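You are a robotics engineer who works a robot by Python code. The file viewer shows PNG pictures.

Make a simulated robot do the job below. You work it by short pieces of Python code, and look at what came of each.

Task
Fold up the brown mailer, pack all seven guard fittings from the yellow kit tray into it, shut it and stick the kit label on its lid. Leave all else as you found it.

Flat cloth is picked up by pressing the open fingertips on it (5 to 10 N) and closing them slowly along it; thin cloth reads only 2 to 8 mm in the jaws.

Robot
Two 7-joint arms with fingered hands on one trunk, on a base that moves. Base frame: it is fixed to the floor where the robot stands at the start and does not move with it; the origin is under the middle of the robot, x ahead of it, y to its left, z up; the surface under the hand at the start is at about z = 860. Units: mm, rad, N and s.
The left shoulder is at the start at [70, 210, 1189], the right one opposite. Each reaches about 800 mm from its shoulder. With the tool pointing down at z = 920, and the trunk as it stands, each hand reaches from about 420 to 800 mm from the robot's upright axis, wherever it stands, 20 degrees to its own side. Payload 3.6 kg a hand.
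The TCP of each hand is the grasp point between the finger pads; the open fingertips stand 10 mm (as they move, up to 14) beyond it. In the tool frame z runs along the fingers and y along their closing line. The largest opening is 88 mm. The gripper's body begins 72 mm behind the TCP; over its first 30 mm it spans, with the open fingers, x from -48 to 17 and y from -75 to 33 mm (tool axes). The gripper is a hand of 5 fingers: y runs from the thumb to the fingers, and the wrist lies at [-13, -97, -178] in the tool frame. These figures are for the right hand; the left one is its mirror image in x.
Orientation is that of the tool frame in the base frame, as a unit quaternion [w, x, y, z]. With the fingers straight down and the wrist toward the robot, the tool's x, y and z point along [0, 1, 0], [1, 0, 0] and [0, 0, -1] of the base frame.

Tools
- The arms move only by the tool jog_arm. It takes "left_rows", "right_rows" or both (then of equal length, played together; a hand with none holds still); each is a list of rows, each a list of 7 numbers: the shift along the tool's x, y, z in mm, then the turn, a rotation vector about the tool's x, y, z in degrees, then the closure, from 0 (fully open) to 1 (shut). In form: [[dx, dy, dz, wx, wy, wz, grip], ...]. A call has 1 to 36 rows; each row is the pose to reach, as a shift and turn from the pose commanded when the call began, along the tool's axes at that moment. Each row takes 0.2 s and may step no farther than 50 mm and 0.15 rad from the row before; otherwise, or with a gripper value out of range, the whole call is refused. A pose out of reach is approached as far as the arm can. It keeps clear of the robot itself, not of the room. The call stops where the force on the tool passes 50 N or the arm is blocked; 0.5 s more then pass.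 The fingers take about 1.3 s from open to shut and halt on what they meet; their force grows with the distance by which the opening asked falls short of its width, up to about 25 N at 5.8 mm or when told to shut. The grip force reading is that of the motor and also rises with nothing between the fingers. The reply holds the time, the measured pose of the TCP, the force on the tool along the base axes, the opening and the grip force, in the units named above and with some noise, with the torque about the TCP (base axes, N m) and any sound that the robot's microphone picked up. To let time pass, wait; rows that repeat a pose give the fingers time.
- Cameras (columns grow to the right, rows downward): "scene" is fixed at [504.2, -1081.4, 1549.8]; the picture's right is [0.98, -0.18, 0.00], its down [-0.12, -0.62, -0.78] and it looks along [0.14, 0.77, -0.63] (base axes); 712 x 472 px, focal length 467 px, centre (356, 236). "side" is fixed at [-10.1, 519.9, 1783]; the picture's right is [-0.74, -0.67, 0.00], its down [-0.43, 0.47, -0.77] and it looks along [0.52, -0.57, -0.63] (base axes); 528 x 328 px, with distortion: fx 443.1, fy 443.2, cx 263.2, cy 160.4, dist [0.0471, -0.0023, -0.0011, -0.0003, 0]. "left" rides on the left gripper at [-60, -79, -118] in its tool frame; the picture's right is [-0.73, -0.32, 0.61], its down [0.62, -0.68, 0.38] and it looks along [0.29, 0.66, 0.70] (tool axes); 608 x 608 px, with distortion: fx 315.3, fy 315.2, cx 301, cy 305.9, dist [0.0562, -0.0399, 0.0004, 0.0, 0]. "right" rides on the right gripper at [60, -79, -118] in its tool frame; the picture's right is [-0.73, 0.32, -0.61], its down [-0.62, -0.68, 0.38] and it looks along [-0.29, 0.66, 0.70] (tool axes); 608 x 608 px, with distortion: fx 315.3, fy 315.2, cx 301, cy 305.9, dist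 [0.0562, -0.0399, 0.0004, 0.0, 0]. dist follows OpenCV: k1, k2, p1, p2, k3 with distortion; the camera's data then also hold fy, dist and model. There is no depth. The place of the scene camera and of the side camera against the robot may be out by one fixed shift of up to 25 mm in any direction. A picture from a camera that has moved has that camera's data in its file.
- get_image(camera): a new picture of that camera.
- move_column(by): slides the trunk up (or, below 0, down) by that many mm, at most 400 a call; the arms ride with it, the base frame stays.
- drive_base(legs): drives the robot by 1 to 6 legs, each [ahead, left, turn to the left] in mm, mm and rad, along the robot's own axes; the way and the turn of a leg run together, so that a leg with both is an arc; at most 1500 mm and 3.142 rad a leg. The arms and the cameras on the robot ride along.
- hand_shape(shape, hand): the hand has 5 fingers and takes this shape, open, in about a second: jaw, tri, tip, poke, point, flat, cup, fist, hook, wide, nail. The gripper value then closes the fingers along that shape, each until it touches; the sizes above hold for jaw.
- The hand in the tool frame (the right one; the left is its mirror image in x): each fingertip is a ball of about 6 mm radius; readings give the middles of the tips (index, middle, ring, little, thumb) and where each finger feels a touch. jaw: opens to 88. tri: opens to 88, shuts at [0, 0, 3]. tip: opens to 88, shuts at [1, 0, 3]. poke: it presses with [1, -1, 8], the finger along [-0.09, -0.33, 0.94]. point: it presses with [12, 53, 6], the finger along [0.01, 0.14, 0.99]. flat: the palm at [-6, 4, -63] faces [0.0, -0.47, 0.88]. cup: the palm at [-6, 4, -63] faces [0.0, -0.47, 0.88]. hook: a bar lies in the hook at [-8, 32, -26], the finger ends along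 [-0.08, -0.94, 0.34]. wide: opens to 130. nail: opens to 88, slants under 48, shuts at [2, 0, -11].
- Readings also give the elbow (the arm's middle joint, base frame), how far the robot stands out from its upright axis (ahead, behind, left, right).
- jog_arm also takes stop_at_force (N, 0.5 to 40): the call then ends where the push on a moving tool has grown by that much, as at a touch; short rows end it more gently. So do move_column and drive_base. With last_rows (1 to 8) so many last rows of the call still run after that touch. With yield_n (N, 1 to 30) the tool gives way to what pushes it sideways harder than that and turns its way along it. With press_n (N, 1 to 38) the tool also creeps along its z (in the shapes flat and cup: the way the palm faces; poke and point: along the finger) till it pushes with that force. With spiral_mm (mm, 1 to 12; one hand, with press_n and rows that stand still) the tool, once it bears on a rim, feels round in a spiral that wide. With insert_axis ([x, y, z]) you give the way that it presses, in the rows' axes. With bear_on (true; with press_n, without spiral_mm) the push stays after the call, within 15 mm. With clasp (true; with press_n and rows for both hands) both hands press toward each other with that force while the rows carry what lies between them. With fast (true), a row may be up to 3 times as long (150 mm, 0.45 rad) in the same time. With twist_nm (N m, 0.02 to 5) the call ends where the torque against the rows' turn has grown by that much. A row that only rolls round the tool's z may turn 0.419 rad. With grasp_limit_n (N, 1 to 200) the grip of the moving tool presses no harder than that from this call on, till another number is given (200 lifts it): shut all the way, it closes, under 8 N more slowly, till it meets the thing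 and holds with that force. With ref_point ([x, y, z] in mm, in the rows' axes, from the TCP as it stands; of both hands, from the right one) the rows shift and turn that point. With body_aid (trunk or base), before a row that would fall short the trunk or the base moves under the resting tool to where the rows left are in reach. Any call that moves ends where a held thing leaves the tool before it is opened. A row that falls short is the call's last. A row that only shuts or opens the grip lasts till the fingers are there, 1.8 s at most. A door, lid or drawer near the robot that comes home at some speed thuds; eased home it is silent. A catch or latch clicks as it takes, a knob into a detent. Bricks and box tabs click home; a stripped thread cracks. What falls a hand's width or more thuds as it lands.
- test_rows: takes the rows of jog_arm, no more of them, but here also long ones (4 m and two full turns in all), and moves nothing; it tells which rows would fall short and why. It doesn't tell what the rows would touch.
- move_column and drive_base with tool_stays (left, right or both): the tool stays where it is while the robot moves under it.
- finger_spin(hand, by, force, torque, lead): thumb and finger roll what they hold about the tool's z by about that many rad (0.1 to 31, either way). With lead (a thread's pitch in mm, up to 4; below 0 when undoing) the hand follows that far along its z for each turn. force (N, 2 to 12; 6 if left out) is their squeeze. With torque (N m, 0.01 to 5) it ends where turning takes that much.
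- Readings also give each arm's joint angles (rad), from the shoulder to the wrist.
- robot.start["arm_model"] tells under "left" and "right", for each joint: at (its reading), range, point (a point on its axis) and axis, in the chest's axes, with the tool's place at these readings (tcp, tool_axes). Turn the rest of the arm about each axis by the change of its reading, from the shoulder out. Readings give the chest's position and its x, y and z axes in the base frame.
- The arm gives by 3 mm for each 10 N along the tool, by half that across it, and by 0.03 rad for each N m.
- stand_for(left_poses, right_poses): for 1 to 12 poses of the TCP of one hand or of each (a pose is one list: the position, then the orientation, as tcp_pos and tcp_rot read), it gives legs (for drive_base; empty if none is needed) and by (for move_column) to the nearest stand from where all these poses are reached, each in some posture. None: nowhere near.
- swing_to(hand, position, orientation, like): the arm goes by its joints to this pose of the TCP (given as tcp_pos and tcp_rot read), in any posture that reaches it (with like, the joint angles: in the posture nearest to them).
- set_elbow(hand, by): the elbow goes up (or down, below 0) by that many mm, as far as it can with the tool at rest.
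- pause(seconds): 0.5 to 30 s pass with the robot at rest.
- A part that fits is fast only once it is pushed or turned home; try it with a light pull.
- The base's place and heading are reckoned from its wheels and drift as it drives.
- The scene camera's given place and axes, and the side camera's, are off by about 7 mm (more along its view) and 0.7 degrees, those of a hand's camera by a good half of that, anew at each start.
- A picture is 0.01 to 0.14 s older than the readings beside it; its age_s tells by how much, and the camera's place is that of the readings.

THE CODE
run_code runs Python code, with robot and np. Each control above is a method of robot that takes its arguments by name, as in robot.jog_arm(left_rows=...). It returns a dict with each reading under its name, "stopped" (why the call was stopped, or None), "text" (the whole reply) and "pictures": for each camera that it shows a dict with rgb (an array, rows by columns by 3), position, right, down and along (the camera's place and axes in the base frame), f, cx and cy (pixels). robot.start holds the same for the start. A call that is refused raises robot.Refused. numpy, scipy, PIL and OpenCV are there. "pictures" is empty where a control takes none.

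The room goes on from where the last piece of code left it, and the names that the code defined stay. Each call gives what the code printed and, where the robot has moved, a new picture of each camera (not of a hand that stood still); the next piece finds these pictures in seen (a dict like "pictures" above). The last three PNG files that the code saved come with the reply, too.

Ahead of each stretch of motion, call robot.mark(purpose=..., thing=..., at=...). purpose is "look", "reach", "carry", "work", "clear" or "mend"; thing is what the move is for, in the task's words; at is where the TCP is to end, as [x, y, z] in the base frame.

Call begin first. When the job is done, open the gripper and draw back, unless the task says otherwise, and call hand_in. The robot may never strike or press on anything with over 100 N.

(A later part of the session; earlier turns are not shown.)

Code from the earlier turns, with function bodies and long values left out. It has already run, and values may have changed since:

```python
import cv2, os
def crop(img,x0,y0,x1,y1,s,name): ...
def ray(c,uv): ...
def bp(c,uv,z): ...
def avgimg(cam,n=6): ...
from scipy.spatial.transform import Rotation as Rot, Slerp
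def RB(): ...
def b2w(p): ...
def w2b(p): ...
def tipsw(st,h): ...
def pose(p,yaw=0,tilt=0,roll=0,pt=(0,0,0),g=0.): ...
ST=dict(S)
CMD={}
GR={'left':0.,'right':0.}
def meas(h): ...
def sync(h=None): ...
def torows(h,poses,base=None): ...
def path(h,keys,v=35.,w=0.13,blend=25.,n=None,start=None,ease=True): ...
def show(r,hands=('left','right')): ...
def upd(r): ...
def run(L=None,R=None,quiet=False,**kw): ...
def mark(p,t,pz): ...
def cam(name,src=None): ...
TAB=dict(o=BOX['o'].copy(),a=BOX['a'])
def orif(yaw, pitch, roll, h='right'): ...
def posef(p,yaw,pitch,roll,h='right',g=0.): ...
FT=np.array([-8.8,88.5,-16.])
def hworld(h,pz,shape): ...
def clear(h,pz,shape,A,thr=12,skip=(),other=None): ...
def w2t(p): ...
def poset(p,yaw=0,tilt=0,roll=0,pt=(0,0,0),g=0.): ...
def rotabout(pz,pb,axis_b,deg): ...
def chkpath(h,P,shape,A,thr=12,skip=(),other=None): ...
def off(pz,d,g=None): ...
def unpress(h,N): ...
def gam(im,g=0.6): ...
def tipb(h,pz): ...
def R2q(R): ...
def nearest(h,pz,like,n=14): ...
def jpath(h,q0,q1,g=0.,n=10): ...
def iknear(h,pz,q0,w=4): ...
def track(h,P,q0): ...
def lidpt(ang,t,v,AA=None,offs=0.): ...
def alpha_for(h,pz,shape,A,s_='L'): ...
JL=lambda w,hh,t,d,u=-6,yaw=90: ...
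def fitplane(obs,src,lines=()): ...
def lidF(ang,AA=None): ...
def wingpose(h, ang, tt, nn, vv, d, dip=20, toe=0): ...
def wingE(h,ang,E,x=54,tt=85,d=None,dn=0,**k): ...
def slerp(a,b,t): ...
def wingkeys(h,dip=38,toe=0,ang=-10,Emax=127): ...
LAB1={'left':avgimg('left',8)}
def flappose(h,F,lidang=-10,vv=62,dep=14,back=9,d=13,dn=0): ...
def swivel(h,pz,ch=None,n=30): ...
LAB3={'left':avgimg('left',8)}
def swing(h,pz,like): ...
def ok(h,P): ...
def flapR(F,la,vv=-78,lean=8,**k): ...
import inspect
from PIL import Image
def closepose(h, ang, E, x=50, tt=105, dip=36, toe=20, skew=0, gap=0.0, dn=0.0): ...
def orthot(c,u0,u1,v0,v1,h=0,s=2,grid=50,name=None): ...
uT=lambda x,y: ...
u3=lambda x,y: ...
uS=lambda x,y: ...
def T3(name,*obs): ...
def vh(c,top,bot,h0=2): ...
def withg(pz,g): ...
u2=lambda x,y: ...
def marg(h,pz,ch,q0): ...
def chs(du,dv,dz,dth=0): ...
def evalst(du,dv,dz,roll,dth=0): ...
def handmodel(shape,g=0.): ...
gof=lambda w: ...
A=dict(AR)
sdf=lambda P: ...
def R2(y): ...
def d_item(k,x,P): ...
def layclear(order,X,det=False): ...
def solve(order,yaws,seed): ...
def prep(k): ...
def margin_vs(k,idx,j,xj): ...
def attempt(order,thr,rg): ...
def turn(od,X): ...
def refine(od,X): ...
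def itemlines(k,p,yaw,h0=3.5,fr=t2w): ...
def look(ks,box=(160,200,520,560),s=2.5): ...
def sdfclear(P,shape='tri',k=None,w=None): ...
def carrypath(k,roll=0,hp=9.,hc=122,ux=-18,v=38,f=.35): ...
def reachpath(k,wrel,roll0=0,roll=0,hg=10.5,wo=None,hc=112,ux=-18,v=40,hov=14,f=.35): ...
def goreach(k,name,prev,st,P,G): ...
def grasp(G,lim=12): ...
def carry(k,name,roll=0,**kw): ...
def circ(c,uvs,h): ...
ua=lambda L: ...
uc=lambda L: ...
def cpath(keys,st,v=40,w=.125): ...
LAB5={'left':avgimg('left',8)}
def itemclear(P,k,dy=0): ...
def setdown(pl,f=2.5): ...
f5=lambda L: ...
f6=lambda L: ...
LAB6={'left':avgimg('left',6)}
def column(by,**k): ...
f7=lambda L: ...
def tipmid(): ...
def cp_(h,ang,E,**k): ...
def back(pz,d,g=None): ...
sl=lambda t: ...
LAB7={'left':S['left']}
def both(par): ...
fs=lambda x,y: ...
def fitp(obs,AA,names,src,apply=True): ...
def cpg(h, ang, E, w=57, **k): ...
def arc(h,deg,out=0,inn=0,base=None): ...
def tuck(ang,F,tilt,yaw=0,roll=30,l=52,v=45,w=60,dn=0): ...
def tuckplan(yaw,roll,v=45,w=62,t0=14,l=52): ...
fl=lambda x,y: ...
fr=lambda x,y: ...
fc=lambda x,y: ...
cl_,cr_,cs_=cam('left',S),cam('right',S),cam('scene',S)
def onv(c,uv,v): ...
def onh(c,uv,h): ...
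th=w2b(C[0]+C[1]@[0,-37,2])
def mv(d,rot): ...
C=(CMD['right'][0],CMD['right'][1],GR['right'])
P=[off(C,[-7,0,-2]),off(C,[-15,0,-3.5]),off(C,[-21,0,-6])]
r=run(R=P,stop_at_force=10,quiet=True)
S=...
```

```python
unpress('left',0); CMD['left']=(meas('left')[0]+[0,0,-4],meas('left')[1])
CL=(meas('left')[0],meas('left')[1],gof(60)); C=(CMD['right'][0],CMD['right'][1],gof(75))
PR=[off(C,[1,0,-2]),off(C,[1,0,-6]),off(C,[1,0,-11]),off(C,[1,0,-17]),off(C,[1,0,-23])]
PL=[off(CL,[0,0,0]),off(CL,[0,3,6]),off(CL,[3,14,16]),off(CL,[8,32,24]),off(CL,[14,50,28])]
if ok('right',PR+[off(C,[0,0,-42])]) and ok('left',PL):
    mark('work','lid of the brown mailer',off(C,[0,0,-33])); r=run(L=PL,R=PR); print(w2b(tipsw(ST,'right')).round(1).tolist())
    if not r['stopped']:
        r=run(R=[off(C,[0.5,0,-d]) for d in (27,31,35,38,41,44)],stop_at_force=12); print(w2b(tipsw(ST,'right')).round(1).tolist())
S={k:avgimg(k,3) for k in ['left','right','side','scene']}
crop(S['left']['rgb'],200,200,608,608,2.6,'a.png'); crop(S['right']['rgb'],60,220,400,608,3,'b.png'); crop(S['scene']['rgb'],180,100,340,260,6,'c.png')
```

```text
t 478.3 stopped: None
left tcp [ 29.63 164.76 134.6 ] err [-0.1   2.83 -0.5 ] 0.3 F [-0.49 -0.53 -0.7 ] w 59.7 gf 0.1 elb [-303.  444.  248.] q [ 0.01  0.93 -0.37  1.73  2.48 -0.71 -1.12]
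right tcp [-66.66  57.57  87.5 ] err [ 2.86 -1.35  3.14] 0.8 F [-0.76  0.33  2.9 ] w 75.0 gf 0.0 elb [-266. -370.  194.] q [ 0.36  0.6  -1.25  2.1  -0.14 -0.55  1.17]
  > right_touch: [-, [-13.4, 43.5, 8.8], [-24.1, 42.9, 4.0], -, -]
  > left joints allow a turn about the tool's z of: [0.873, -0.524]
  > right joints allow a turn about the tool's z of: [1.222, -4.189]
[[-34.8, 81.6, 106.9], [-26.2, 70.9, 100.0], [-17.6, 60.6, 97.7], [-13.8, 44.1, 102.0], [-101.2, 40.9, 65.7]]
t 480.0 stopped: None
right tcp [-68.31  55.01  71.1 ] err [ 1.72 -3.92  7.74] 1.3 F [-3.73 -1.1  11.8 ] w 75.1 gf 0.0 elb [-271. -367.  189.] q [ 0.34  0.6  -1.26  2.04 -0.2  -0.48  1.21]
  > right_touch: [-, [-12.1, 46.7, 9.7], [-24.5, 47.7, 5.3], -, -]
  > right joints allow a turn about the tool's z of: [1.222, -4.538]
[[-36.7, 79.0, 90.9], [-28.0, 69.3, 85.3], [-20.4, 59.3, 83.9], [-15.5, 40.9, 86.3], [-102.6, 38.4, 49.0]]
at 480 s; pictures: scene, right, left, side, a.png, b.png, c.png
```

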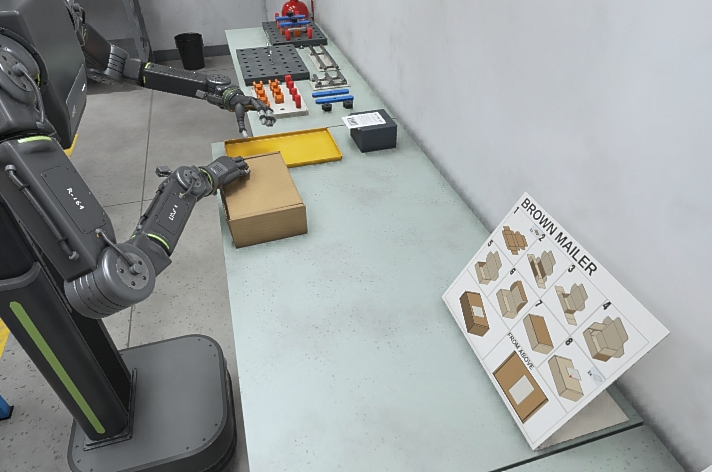

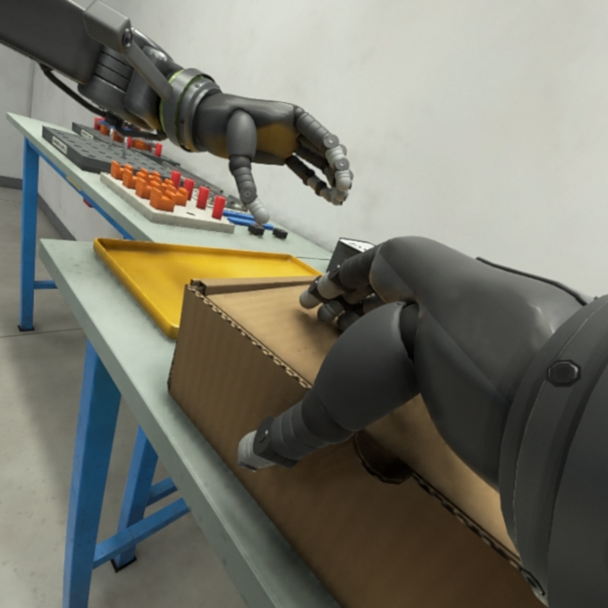

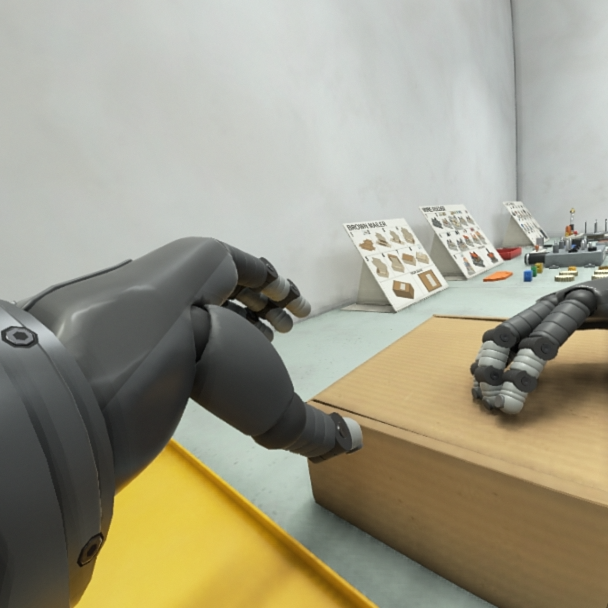

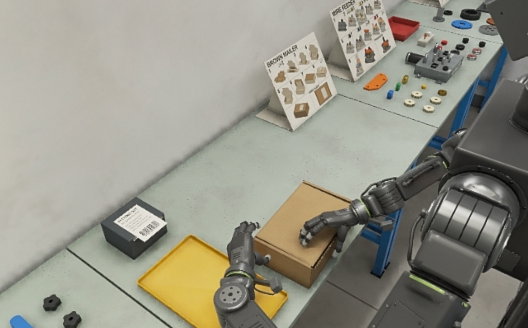

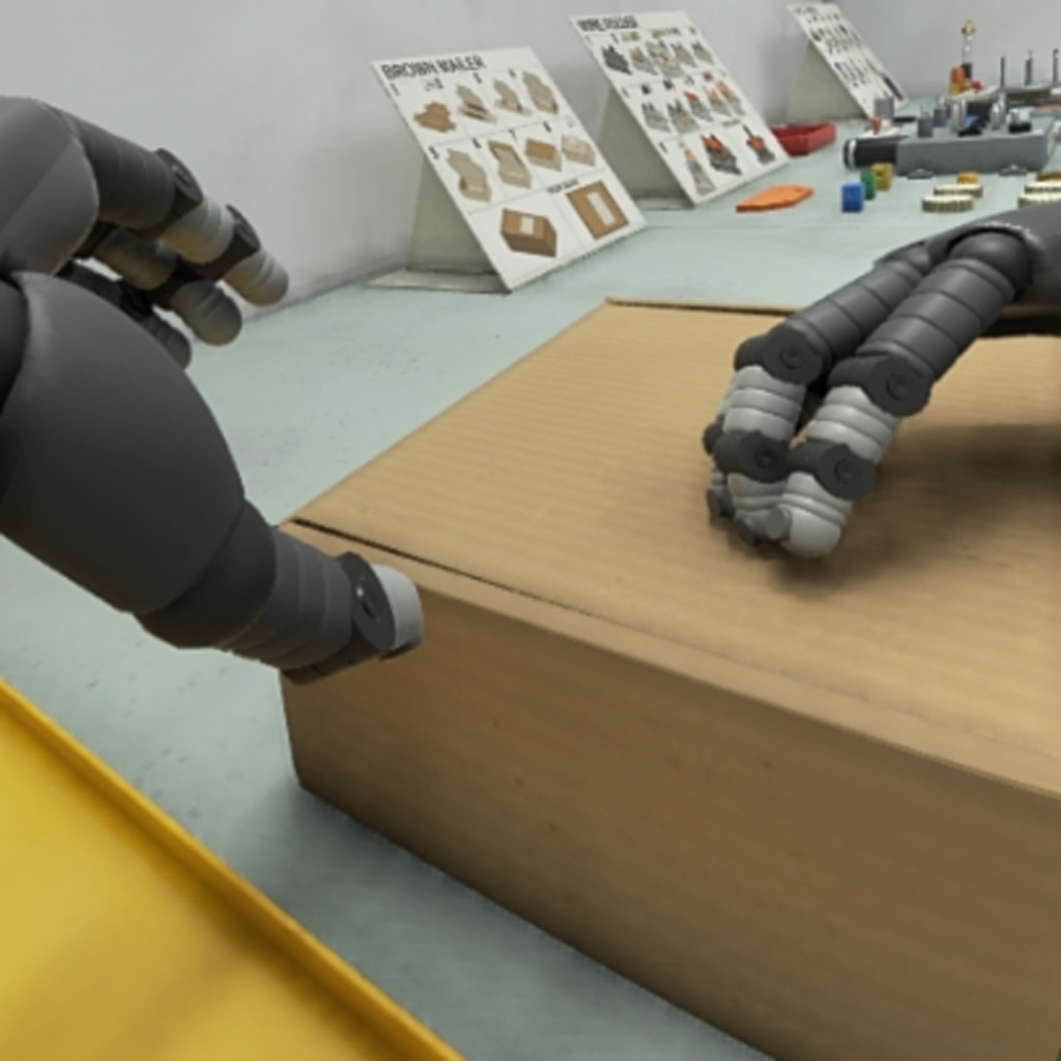

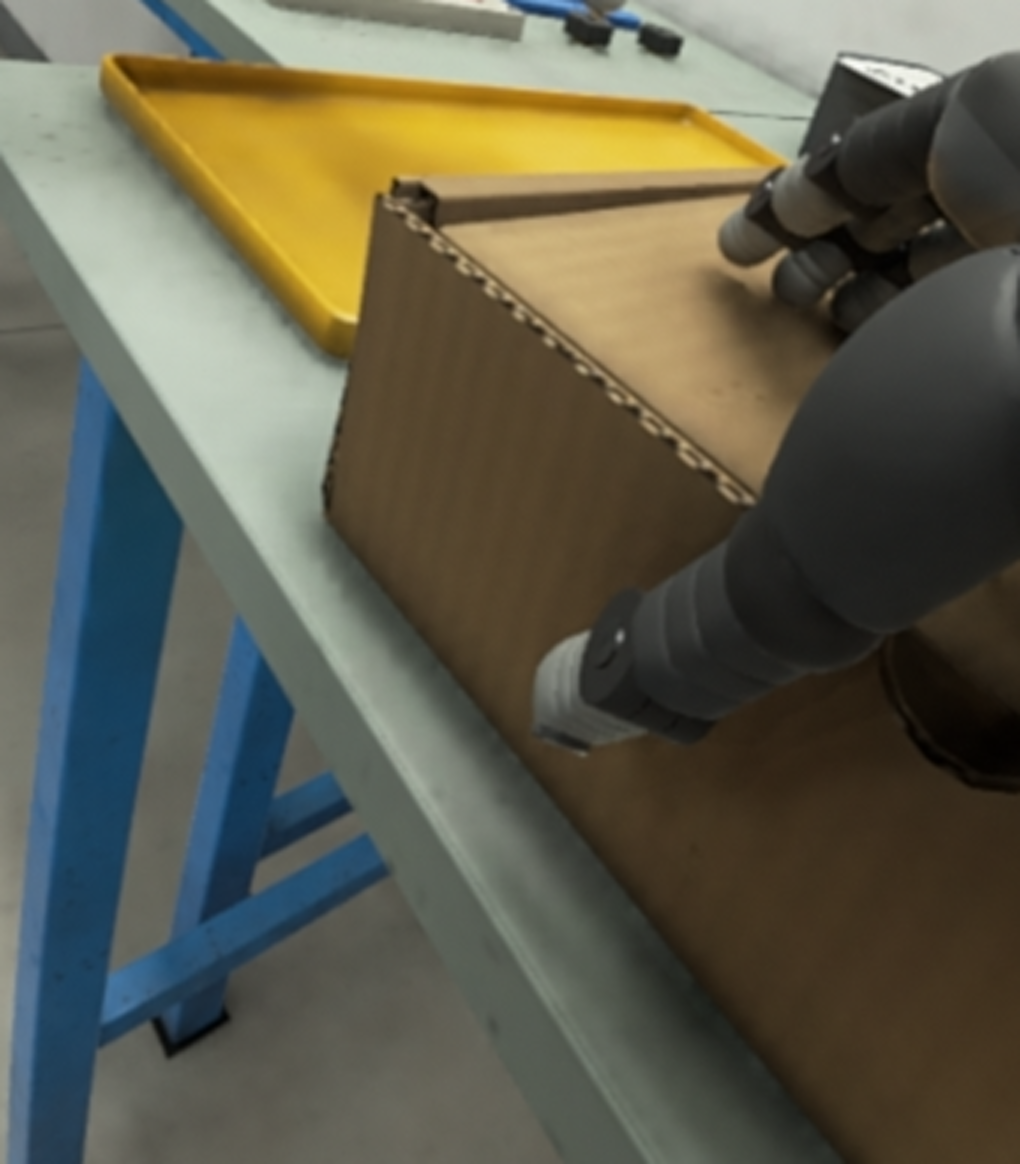

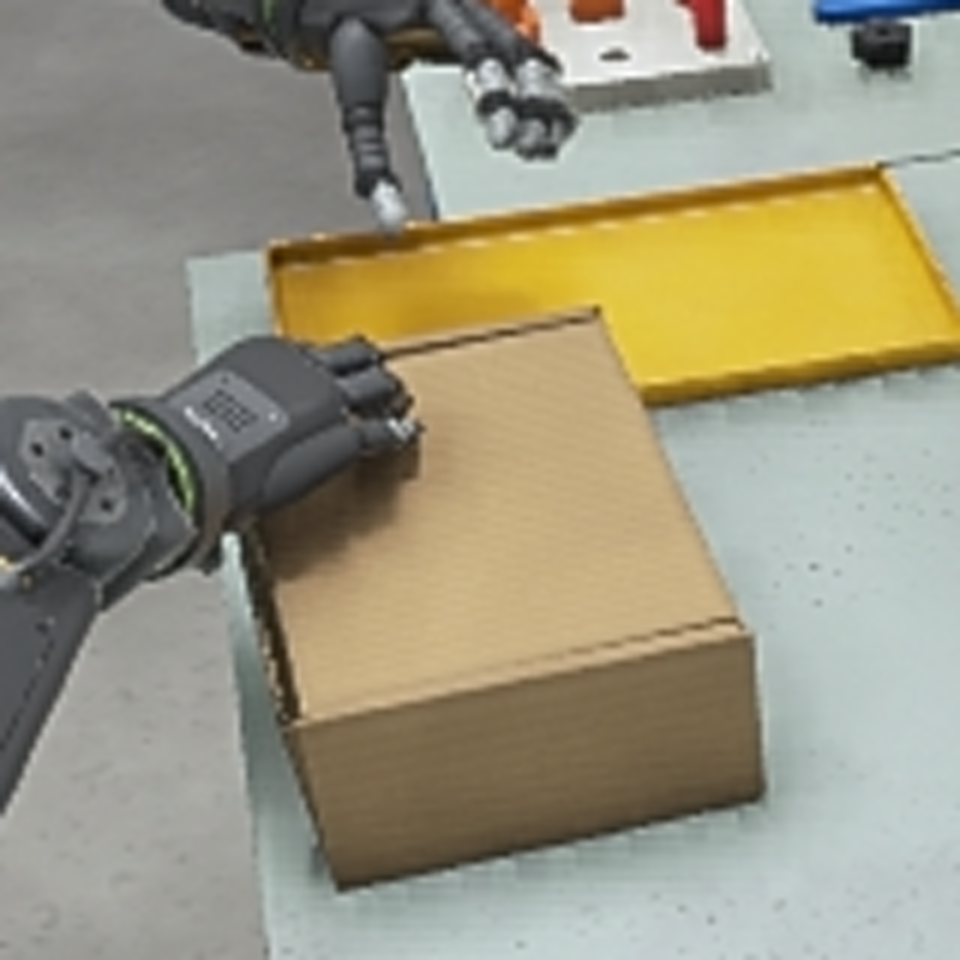

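```python
crop(LAB5['left']['rgb'],150,15,390,255,5,'a.png'); crop(LAB3['left']['rgb'],80,125,240,265,7,'b.png'); crop(LAB6['left']['rgb'],230,310,410,530,5,'c.png')
for n,s in (('3',LAB3),('5',LAB5),('6',LAB6),('7',LAB7),('1',LAB1)): print(n,w2t(cam('left',s)['position']).round())
```

```text
3 [-48. 409. 319.]
5 [ 54. 338. 152.]
6 [ 57. 564. 223.]
7 [ 69. 462. 307.]
1 [ 35. 406. 282.]
at 480 s; pictures: a.png, b.png, c.png
```

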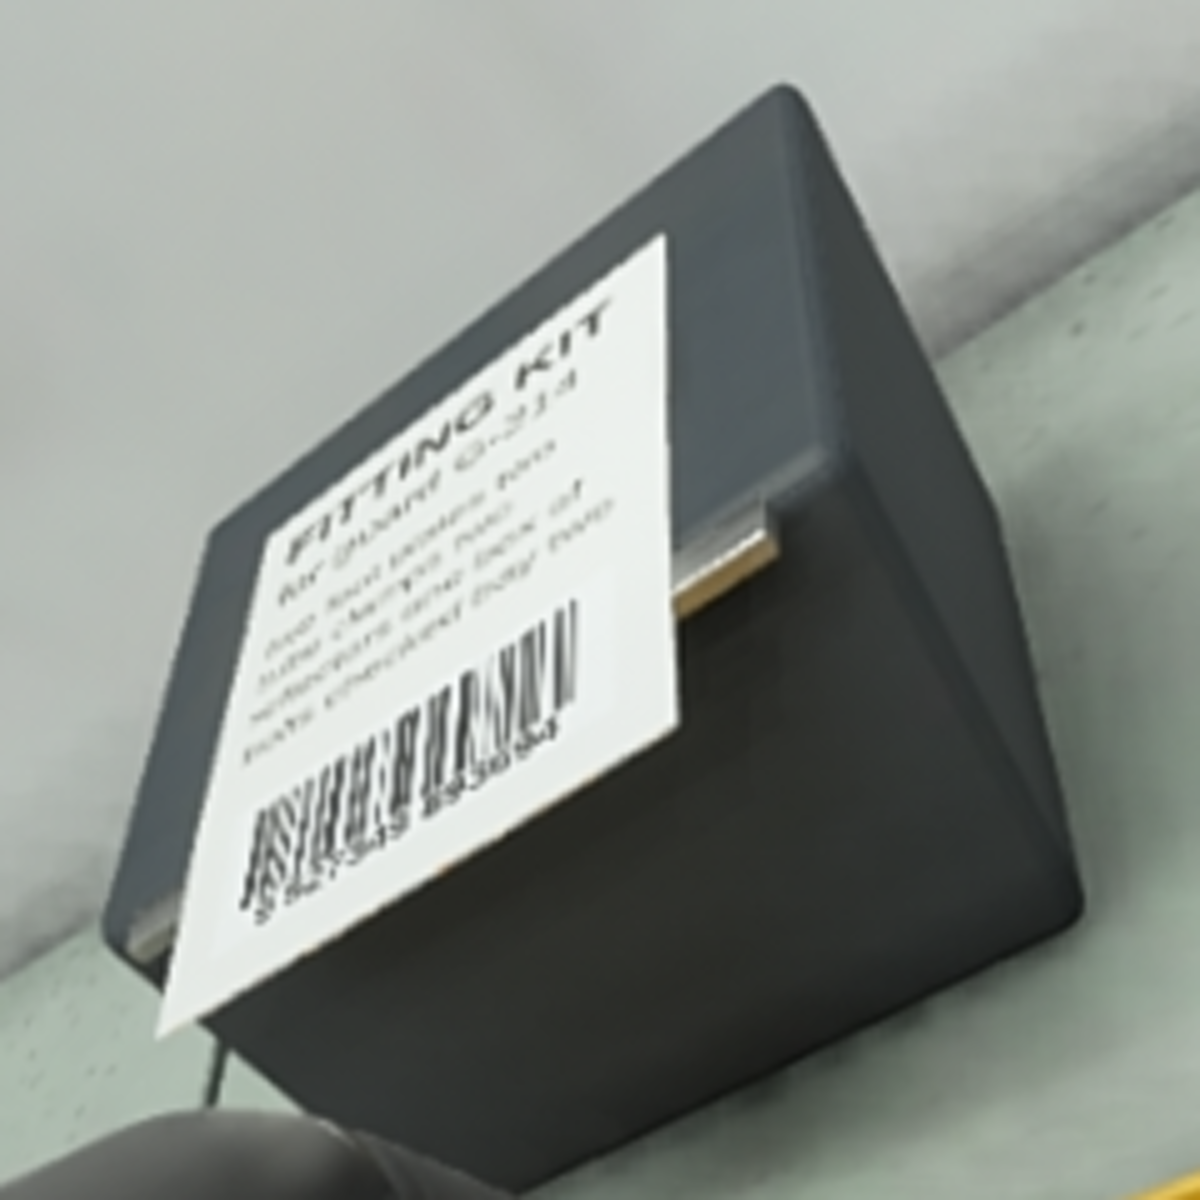

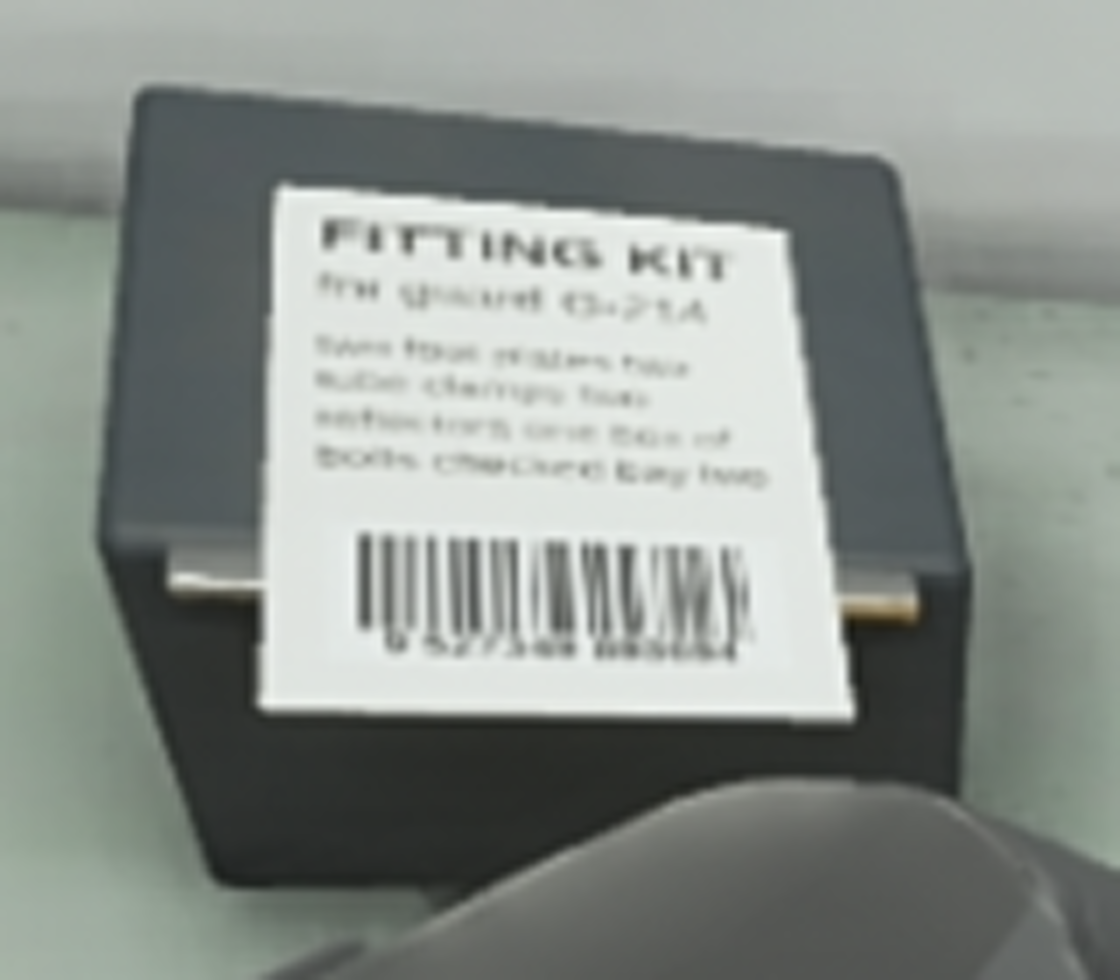

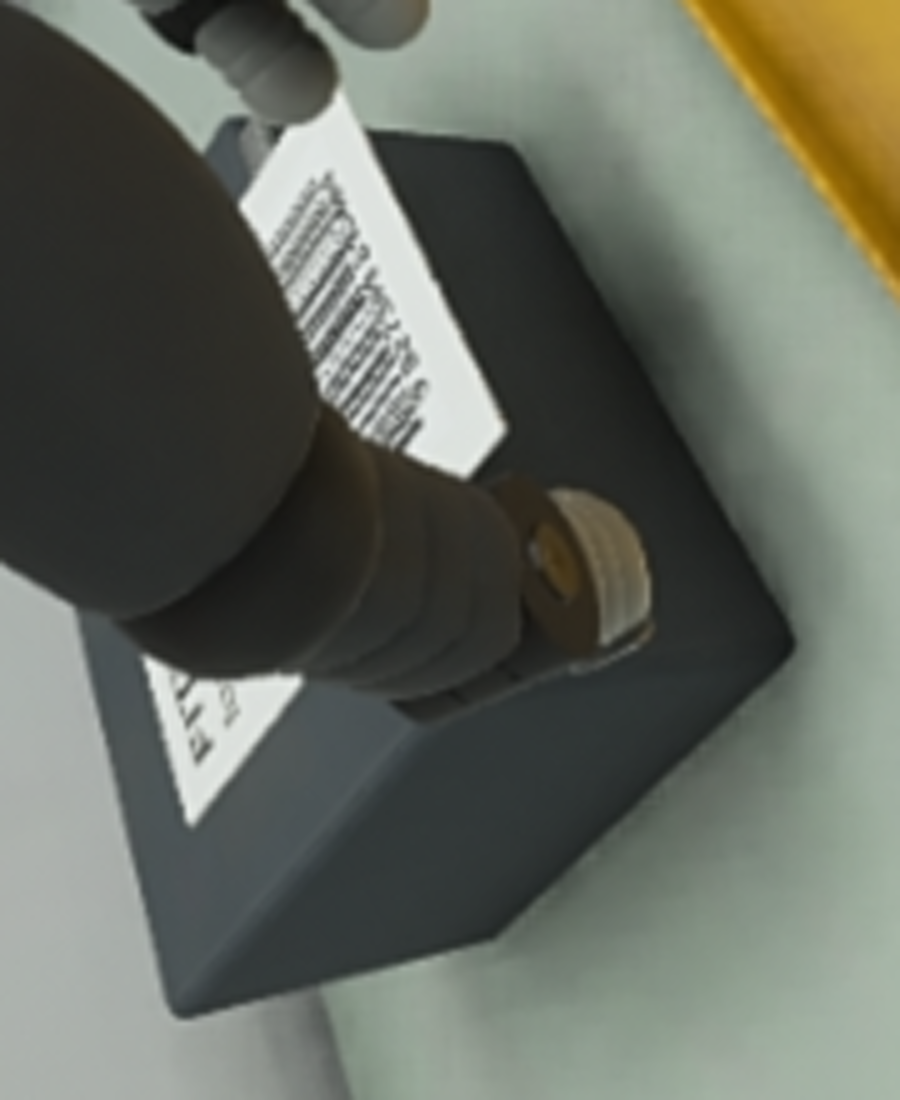

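```python
k5,k3,k6,k7=cam('left',LAB5),cam('left',LAB3),cam('left',LAB6),cam('left',LAB7)
g5=lambda x,y:((x+.5)/5-.5+150,(y+.5)/5-.5+15); g3=lambda x,y:((x+.5)/7-.5+80,(y+.5)/7-.5+125); g6=lambda x,y:((x+.5)/5-.5+230,(y+.5)/5-.5+310)
LC={}
LC['nr']=T3('near right',(k5,g5(680,724)),(k3,g3(855,722)),(k6,g6(340,84)))
LC['nl']=T3('near left',(k5,g5(155,1040)),(k3,g3(258,711)),(k6,g6(508,430)))
LC['fl']=T3('far left',(k5,g5(270,535)),(k3,g3(277,183)),(k6,g6(189,828)))
LC['fr']=T3('far right',(k5,g5(665,232)),(k3,g3(787,232)))
T3('lip right top',(k5,g5(768,530)),(k3,g3(917,598))); T3('lip left top',(k5,g5(127,940)),(k3,g3(168,576)))
T3('body front right top',(k5,g5(838,450)),(k3,g3(965,572))); T3('body front left bottom',(k3,g3(215,885)),(k6,g6(795,645)))
SC={'scene':avgimg('scene',12)}
im=SC['scene']['rgb']; src=np.float32([[526.5,192],[669.5,332],[534,449],[442,297]]); dst=np.float32([[0,0],[1200,0],[1200,850],[0,850]])
Image.fromarray(cv2.warpPerspective(im,cv2.getPerspectiveTransform(src,dst),(1200,850),flags=cv2.INTER_CUBIC)).save('a.png')
```

```text
near right [207.3 389.2  71.4] [2.0, 3.6, 3.2]
near left [202.5 463.7  74.5] [1.7, 2.3, 3.5]
far left [315.6 465.   75.3] [1.7, 1.8, 2.9]
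far right [311.1 389.3  76.3] [1.1, 1.1]
lip right top [224.9 376.9  75.5] [1.3, 1.3]
lip left top [224.  473.8  74.9] [0.1, 0.1]
body front right top [232.7 368.7  74.6] [1.0, 1.0]
body front left bottom [238.  483.2   1.2] [2.9, 2.9]
at 480 s; pictures: a.png
```

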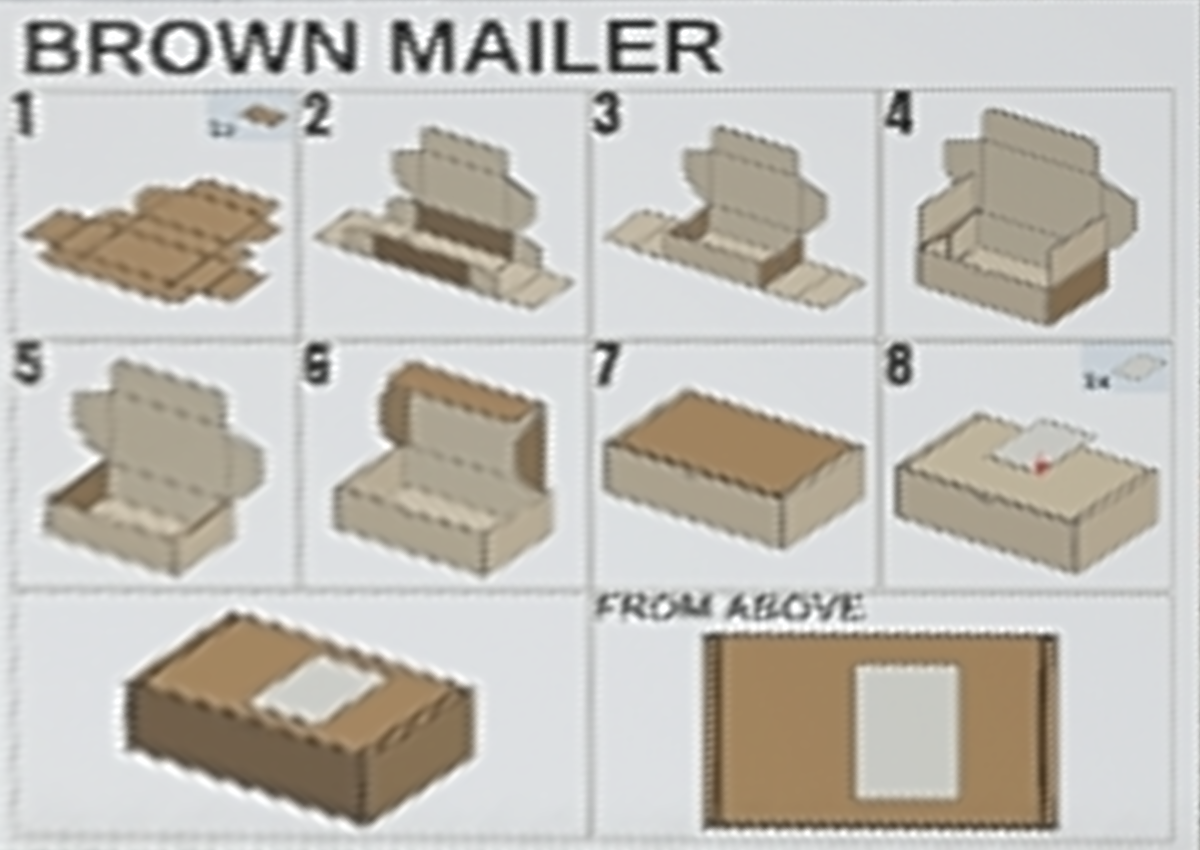

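```python
A.update(lid=91.,flap=88.,wL=90.,wR=90.,back=90.)
PP=np.array([2.,0,3.])   # pinch point of the left hand, between index and middle
qL=np.array(ST['left_joint angles'])
for tl in (60,54):
  GP=poset([215,426.5,75],0,tilt=tl,pt=PP,g=gof(22)); PLc=pose([-45,-20,95],0,tilt=tl,pt=PP,g=1); PHi=pose([-32,-20,140],0,tilt=tl,pt=PP,g=1)
  W=hworld('left',GP,'jaw'); print(tl,{k:(w2t(b2w(W[k][0][np.argmin(W[k][0][:,2]-W[k][1])])).round().tolist(),round(float((W[k][0][:,2]-W[k][1]).min()))) for k in ('wrist','flange','cam','thumb')})
  print(clear('left',GP,'jaw',A,thr=50,skip=('table',))[:3],clear('left',PLc,'jaw',A,thr=10,skip=('table',))[:5])
  for dz in (0,-60):
    for nm,pz in (('pick',GP),('hi',PHi),('place',PLc)): print(' ',dz,nm,swivel('left',pz,ch=chs(0,0,dz),n=14)[:3])
for pz in (GP,PHi,PLc): print(robot.test_rows(left_rows=torows('left',path('left',[pz],v=45,w=.14,ease=False)))['text'][:260])
```

```text
60 {'wrist': ([10.0, 438.0, 81.0], 31), 'flange': ([82.0, 437.0, 65.0], 50), 'cam': ([61.0, 361.0, 65.0], 42), 'thumb': ([206.0, 424.0, 64.0], 57)}
[] [(5, 'thumb', 'front'), (8, 'thumb', 'lid'), (10, 'thumb', 'flap')]
  0 pick [([0.63, 0.4, -0.79, 0.75, 1.11, 0.56, -0.3], 0.72, 218), ([0.56, 0.3, -0.44, 0.75, 0.63, 0.46, -0.13], 0.7, 202), ([0.52, 0.17, -0.06, 0.75, -0.03, 0.42, 0.2], 0.57, 191)]
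  0 hi [([-0.29, 0.12, -0.87, 1.97, 1.36, 0.89, -1.63], 0.52, 139), ([-0.28, 0.13, -0.89, 1.97, -1.76, -0.91, 1.51], 0.5, 138)]
  0 place [([-0.33, 0.11, -0.85, 1.83, 1.21, 0.91, -1.42], 0.5, 141), ([-0.3, 0.14, -0.89, 1.83, -1.89, -0.95, 1.7], 0.46, 140)]
  -60 pick [([0.51, 0.42, -0.48, 1.08, 1.2, 0.31, -0.62], 0.82, 143), ([0.46, 0.28, -0.2, 1.08, 0.52, 0.18, -0.19], 0.68, 126), ([0.64, 0.56, -0.86, 1.09, -1.55, -0.5, 2.43], 0.57, 173)]
  -60 hi [([-0.27, 0.1, -0.91, 2.16, 1.52, 0.89, -1.9], 0.36, 78), ([-0.27, 0.11, -0.91, 2.16, -1.61, -0.9, 1.24], 0.36, 77)]
  -60 place [([-0.33, 0.12, -0.89, 2.04, 1.36, 0.89, -1.68], 0.48, 82), ([-0.31, 0.13, -0.91, 2.04, -1.76, -0.91, 1.45], 0.48, 81)]
54 {'wrist': ([12.0, 438.0, 103.0], 53), 'flange': ([82.0, 438.0, 79.0], 64), 'cam': ([61.0, 362.0, 81.0], 58), 'thumb': ([205.0, 424.0, 65.0], 58)}
[] [(9, 'thumb', 'lid'), (10, 'thumb', 'front')]
  0 pick [([0.59, 0.42, -0.67, 0.88, 1.22, 0.37, -0.49], 0.82, 213), ([0.53, 0.32, -0.39, 0.88, 0.76, 0.27, -0.28], 0.72, 198), ([0.49, 0.13, 0.04, 0.88, -0.44, 0.24, 0.53], 0.53, 185)]
  0 hi [([-0.3, 0.11, -0.87, 2.04, 1.55, 0.89, -1.81], 0.47, 139), ([-0.29, 0.11, -0.88, 2.04, -1.59, -0.9, 1.33], 0.47, 138)]
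  0 place [([-0.33, 0.12, -0.86, 1.9, 1.4, 0.9, -1.6], 0.52, 141), ([-0.32, 0.13, -0.88, 1.9, -1.72, -0.92, 1.54], 0.5, 141)]
  -60 pick [([0.59, 0.54, -0.69, 1.16, 1.85, 0.34, -1.07], 0.94, 164), ([0.58, 0.54, -0.68, 1.16, -1.29, -0.33, 2.07], 0.94, 164), ([0.46, 0.3, -0.22, 1.16, -1.38, -0.06, 1.74], 0.7, 128)]
  -60 hi [([-0.27, 0.07, -0.9, 2.21, 1.69, 0.93, -2.08], 0.3, 77), ([-0.27, 0.07, -0.9, 2.21, -1.45, -0.93, 1.06], 0.3, 77)]
  -60 place [([-0.33, 0.11, -0.89, 2.1, 1.55, 0.9, -1.86], 0.41, 82), ([-0.32, 0.11, -0.9, 2.1, -1.59, -0.91, 1.28], 0.41, 81)]
every row is in reach
left fingertips at the last pose, as now bent (base frame): [[728.0, 147.0, 966.0], [726.0, 161.0, 966.0], [722.0, 175.0, 967.0], [713.0, 187.0, 975.0], [684.0, 149.0, 907.0]]
left hand would fall short: row 9 (row 9: the arm would meet the other arm; short by 22.0 mm and 0.14 rad; the last pose is in reach with the trunk moved by -50.0 mm; with body_aid the robot looks for a place from which the rows are in reach)
left fingertips a
left hand would fall short: row 9 (row 9: the arm would meet the other arm; short by 20.0 mm and 0.122 rad; the last pose is in reach with the trunk moved by 50.0 mm; with body_aid the robot looks for a place from which the rows are in reach)
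left fingertips a
at 480 s; pictures: scene, side
```

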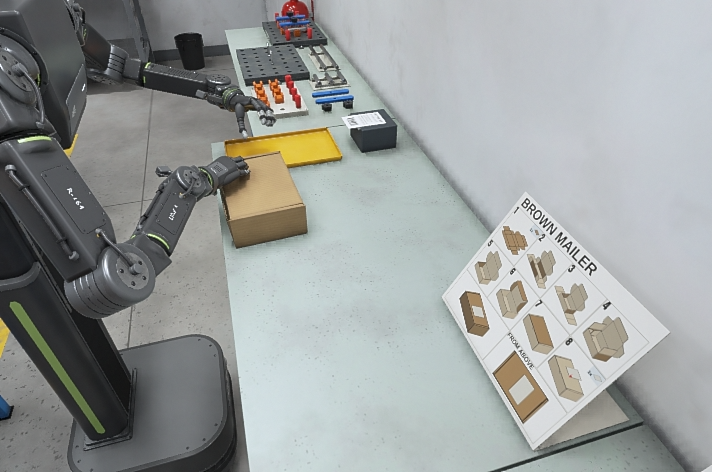

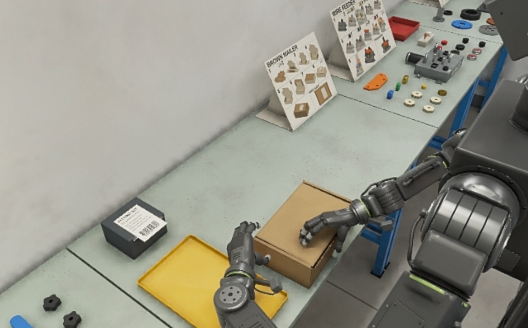

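```python
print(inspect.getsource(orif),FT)
RP=posef([35,-20,88],72,22,0,'right'); RW=posef([45,-105,125],72,22,0,'right')
print(w2b(RP[0]),swivel('right',RP,n=14)[:3]); print(clear('right',RP,'flat',A,thr=20)[:6])
othL=hworld('left',pose([-45,-20,95],0,tilt=58,pt=PP,g=1),'jaw'); print(clear('right',RP,'flat',A,thr=-50,other=othL), min((np.linalg.norm(a[:,None]-b[None],axis=2)-ra[:,None]-rb[None]).min() for a,ra in othL.values() for b,rb in hworld('right',RP,'flat').values()))
C=(CMD['right'][0],CMD['right'][1],GR['right']); sl=lambda t:C[1]@Rot.from_rotvec(t*Rot.from_matrix(C[1].T@RW[1]).as_rotvec()).as_matrix()
RW=withg(RW,0.)
KR=[off(C,[0,0,22]),off(C,[-2,-8,66]),(b2w([-30,-70,150]),sl(.5),0.),RW]
PR=path('right',KR,v=36,w=.12,blend=25); print(len(PR),w2b(RW[0]),ok('right',PR)); chkpath('right',PR[1:],'jaw',A,thr=8)
print(np.array(track('right',PR,np.array(ST['right_joint angles']))).round(2)[::2])
GP=poset([215,426.5,75],0,tilt=58,pt=PP,g=gof(26)); GH=(GP[0]+Rot.from_euler('z',TAB['a']).as_matrix()@[-42,0,6],GP[1],GP[2])
CL=(CMD['left'][0],CMD['left'][1],GR['left']); sl2=lambda t:CL[1]@Rot.from_rotvec(t*Rot.from_matrix(CL[1].T@GH[1]).as_rotvec()).as_matrix()
KL=[(b2w([120,222,125]),sl2(.55),gof(40)),off(GH,[-35,0,8]),GH]
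PL=path('left',KL,v=36,w=.12); print(len(PL),ok('left',PL)); chkpath('left',PL,'jaw',A,thr=22)
print(np.array(track('left',PL,np.array(ST['left_joint angles']))).round(2)[::2])
```

```text
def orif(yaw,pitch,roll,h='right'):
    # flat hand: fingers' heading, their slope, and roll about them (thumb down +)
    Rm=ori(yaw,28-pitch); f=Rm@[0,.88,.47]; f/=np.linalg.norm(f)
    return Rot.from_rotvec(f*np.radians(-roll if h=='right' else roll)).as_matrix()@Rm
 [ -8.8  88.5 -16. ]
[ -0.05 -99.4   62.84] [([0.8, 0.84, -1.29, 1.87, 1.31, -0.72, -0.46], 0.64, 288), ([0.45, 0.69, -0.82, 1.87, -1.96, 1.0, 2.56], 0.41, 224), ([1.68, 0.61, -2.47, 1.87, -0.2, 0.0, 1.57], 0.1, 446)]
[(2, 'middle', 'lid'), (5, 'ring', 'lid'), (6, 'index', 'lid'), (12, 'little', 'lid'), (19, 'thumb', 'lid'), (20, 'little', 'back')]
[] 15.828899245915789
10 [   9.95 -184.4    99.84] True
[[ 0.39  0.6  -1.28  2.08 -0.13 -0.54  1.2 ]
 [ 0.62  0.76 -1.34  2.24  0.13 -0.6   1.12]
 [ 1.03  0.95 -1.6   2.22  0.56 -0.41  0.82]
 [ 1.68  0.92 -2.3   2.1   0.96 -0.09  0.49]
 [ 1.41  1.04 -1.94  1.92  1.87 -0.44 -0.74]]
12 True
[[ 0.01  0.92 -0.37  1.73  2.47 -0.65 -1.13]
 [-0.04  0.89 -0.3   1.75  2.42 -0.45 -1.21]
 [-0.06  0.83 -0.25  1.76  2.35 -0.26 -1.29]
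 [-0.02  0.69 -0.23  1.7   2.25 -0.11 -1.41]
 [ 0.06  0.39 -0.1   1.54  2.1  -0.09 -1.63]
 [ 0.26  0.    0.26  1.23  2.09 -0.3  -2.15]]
at 480 s; pictures: scene, side
```

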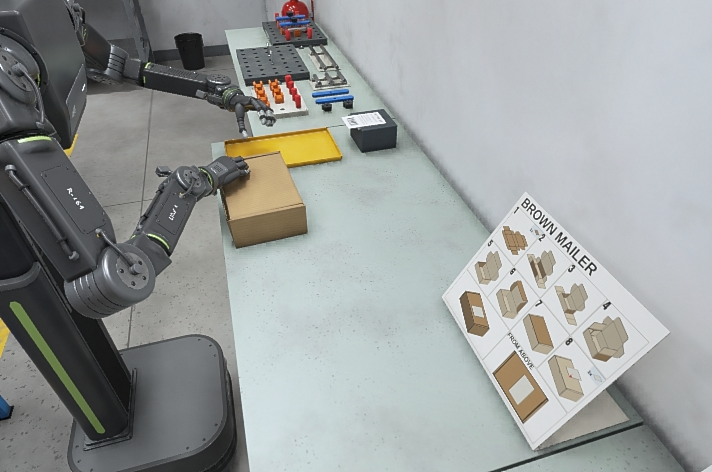

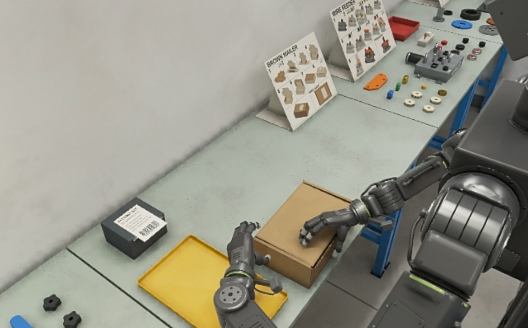

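```python
RW=withg(posef([40,-110,128],84,22,0,'right'),0.); sl=lambda t:C[1]@Rot.from_rotvec(t*Rot.from_matrix(C[1].T@RW[1]).as_rotvec()).as_matrix()
KR=[off(C,[0,0,22]),off(C,[-2,-8,66]),(b2w([-25,-75,150]),sl(.5),0.),RW]
PR=path('right',KR,v=36,w=.12,blend=25); chkpath('right',PR[1:],'jaw',A,thr=8)
if ok('right',PR) and ok('left',PL):
    mark('reach','kit label',GP); r=run(L=PL,R=PR)
    if not r['stopped']:
        r=robot.hand_shape(shape='flat',hand='right'); upd(r); GR['right']=0.; show(r); print(ST['left_fingertips'])
S={k:avgimg(k,4) for k in ['left','right','side','scene']}
crop(S['left']['rgb'],180,170,520,510,3,'a.png'); crop(S['right']['rgb'],0,150,420,608,2.6,'b.png'); crop(S['scene']['rgb'],200,100,420,260,5,'c.png')
```

```text
t 483.8 stopped: None
left tcp [264.85 240.62  84.5 ] err [1.99 2.37 1.91] 0.2 F [ 0.72 -0.53  0.  ] w 27.6 gf 0.1 elb [-220.  199.  158.] q [ 0.33 -0.03  0.34  1.16  2.   -0.36 -2.14]
right tcp [  22.78 -194.63  107.7 ] err [0.56 0.32 4.86] 0.2 F [ 0.84 -0.44 -0.4 ] w 87.9 gf 0.0 elb [-144. -430.  484.] q [ 1.88  0.78 -2.58  1.76 -0.15  0.47  1.33]
  > left joints allow a turn about the tool's z of: [5.411, -0.349]
  > right joints allow a turn about the tool's z of: [0.349, -5.585]
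t 484.7 stopped: None
left tcp [264.95 240.61  84.6 ] err [2.09 2.35 2.01] 0.2 F [-0.48  0.18  0.1 ] w 27.6 gf 0.1 elb [-220.  199.  158.] q [ 0.33 -0.03  0.34  1.16  2.   -0.36 -2.14]
right tcp [  22.8  -194.53  107.7 ] err [0.58 0.42 4.86] 0.3 F [-0.05  0.31  0.1 ] w 0.0 gf 0.1 elb [-144. -430.  484.] q [ 1.88  0.78 -2.58  1.76 -0.15  0.47  1.33]
[[-4.9, 18.9, 3.4], [9.0, 19.1, 3.0], [23.2, 18.9, 0.1], [35.3, 20.9, -9.9], [-0.1, -20.5, 2.1]]
at 485 s; pictures: scene, right, left, side, a.png, b.png, c.png
```

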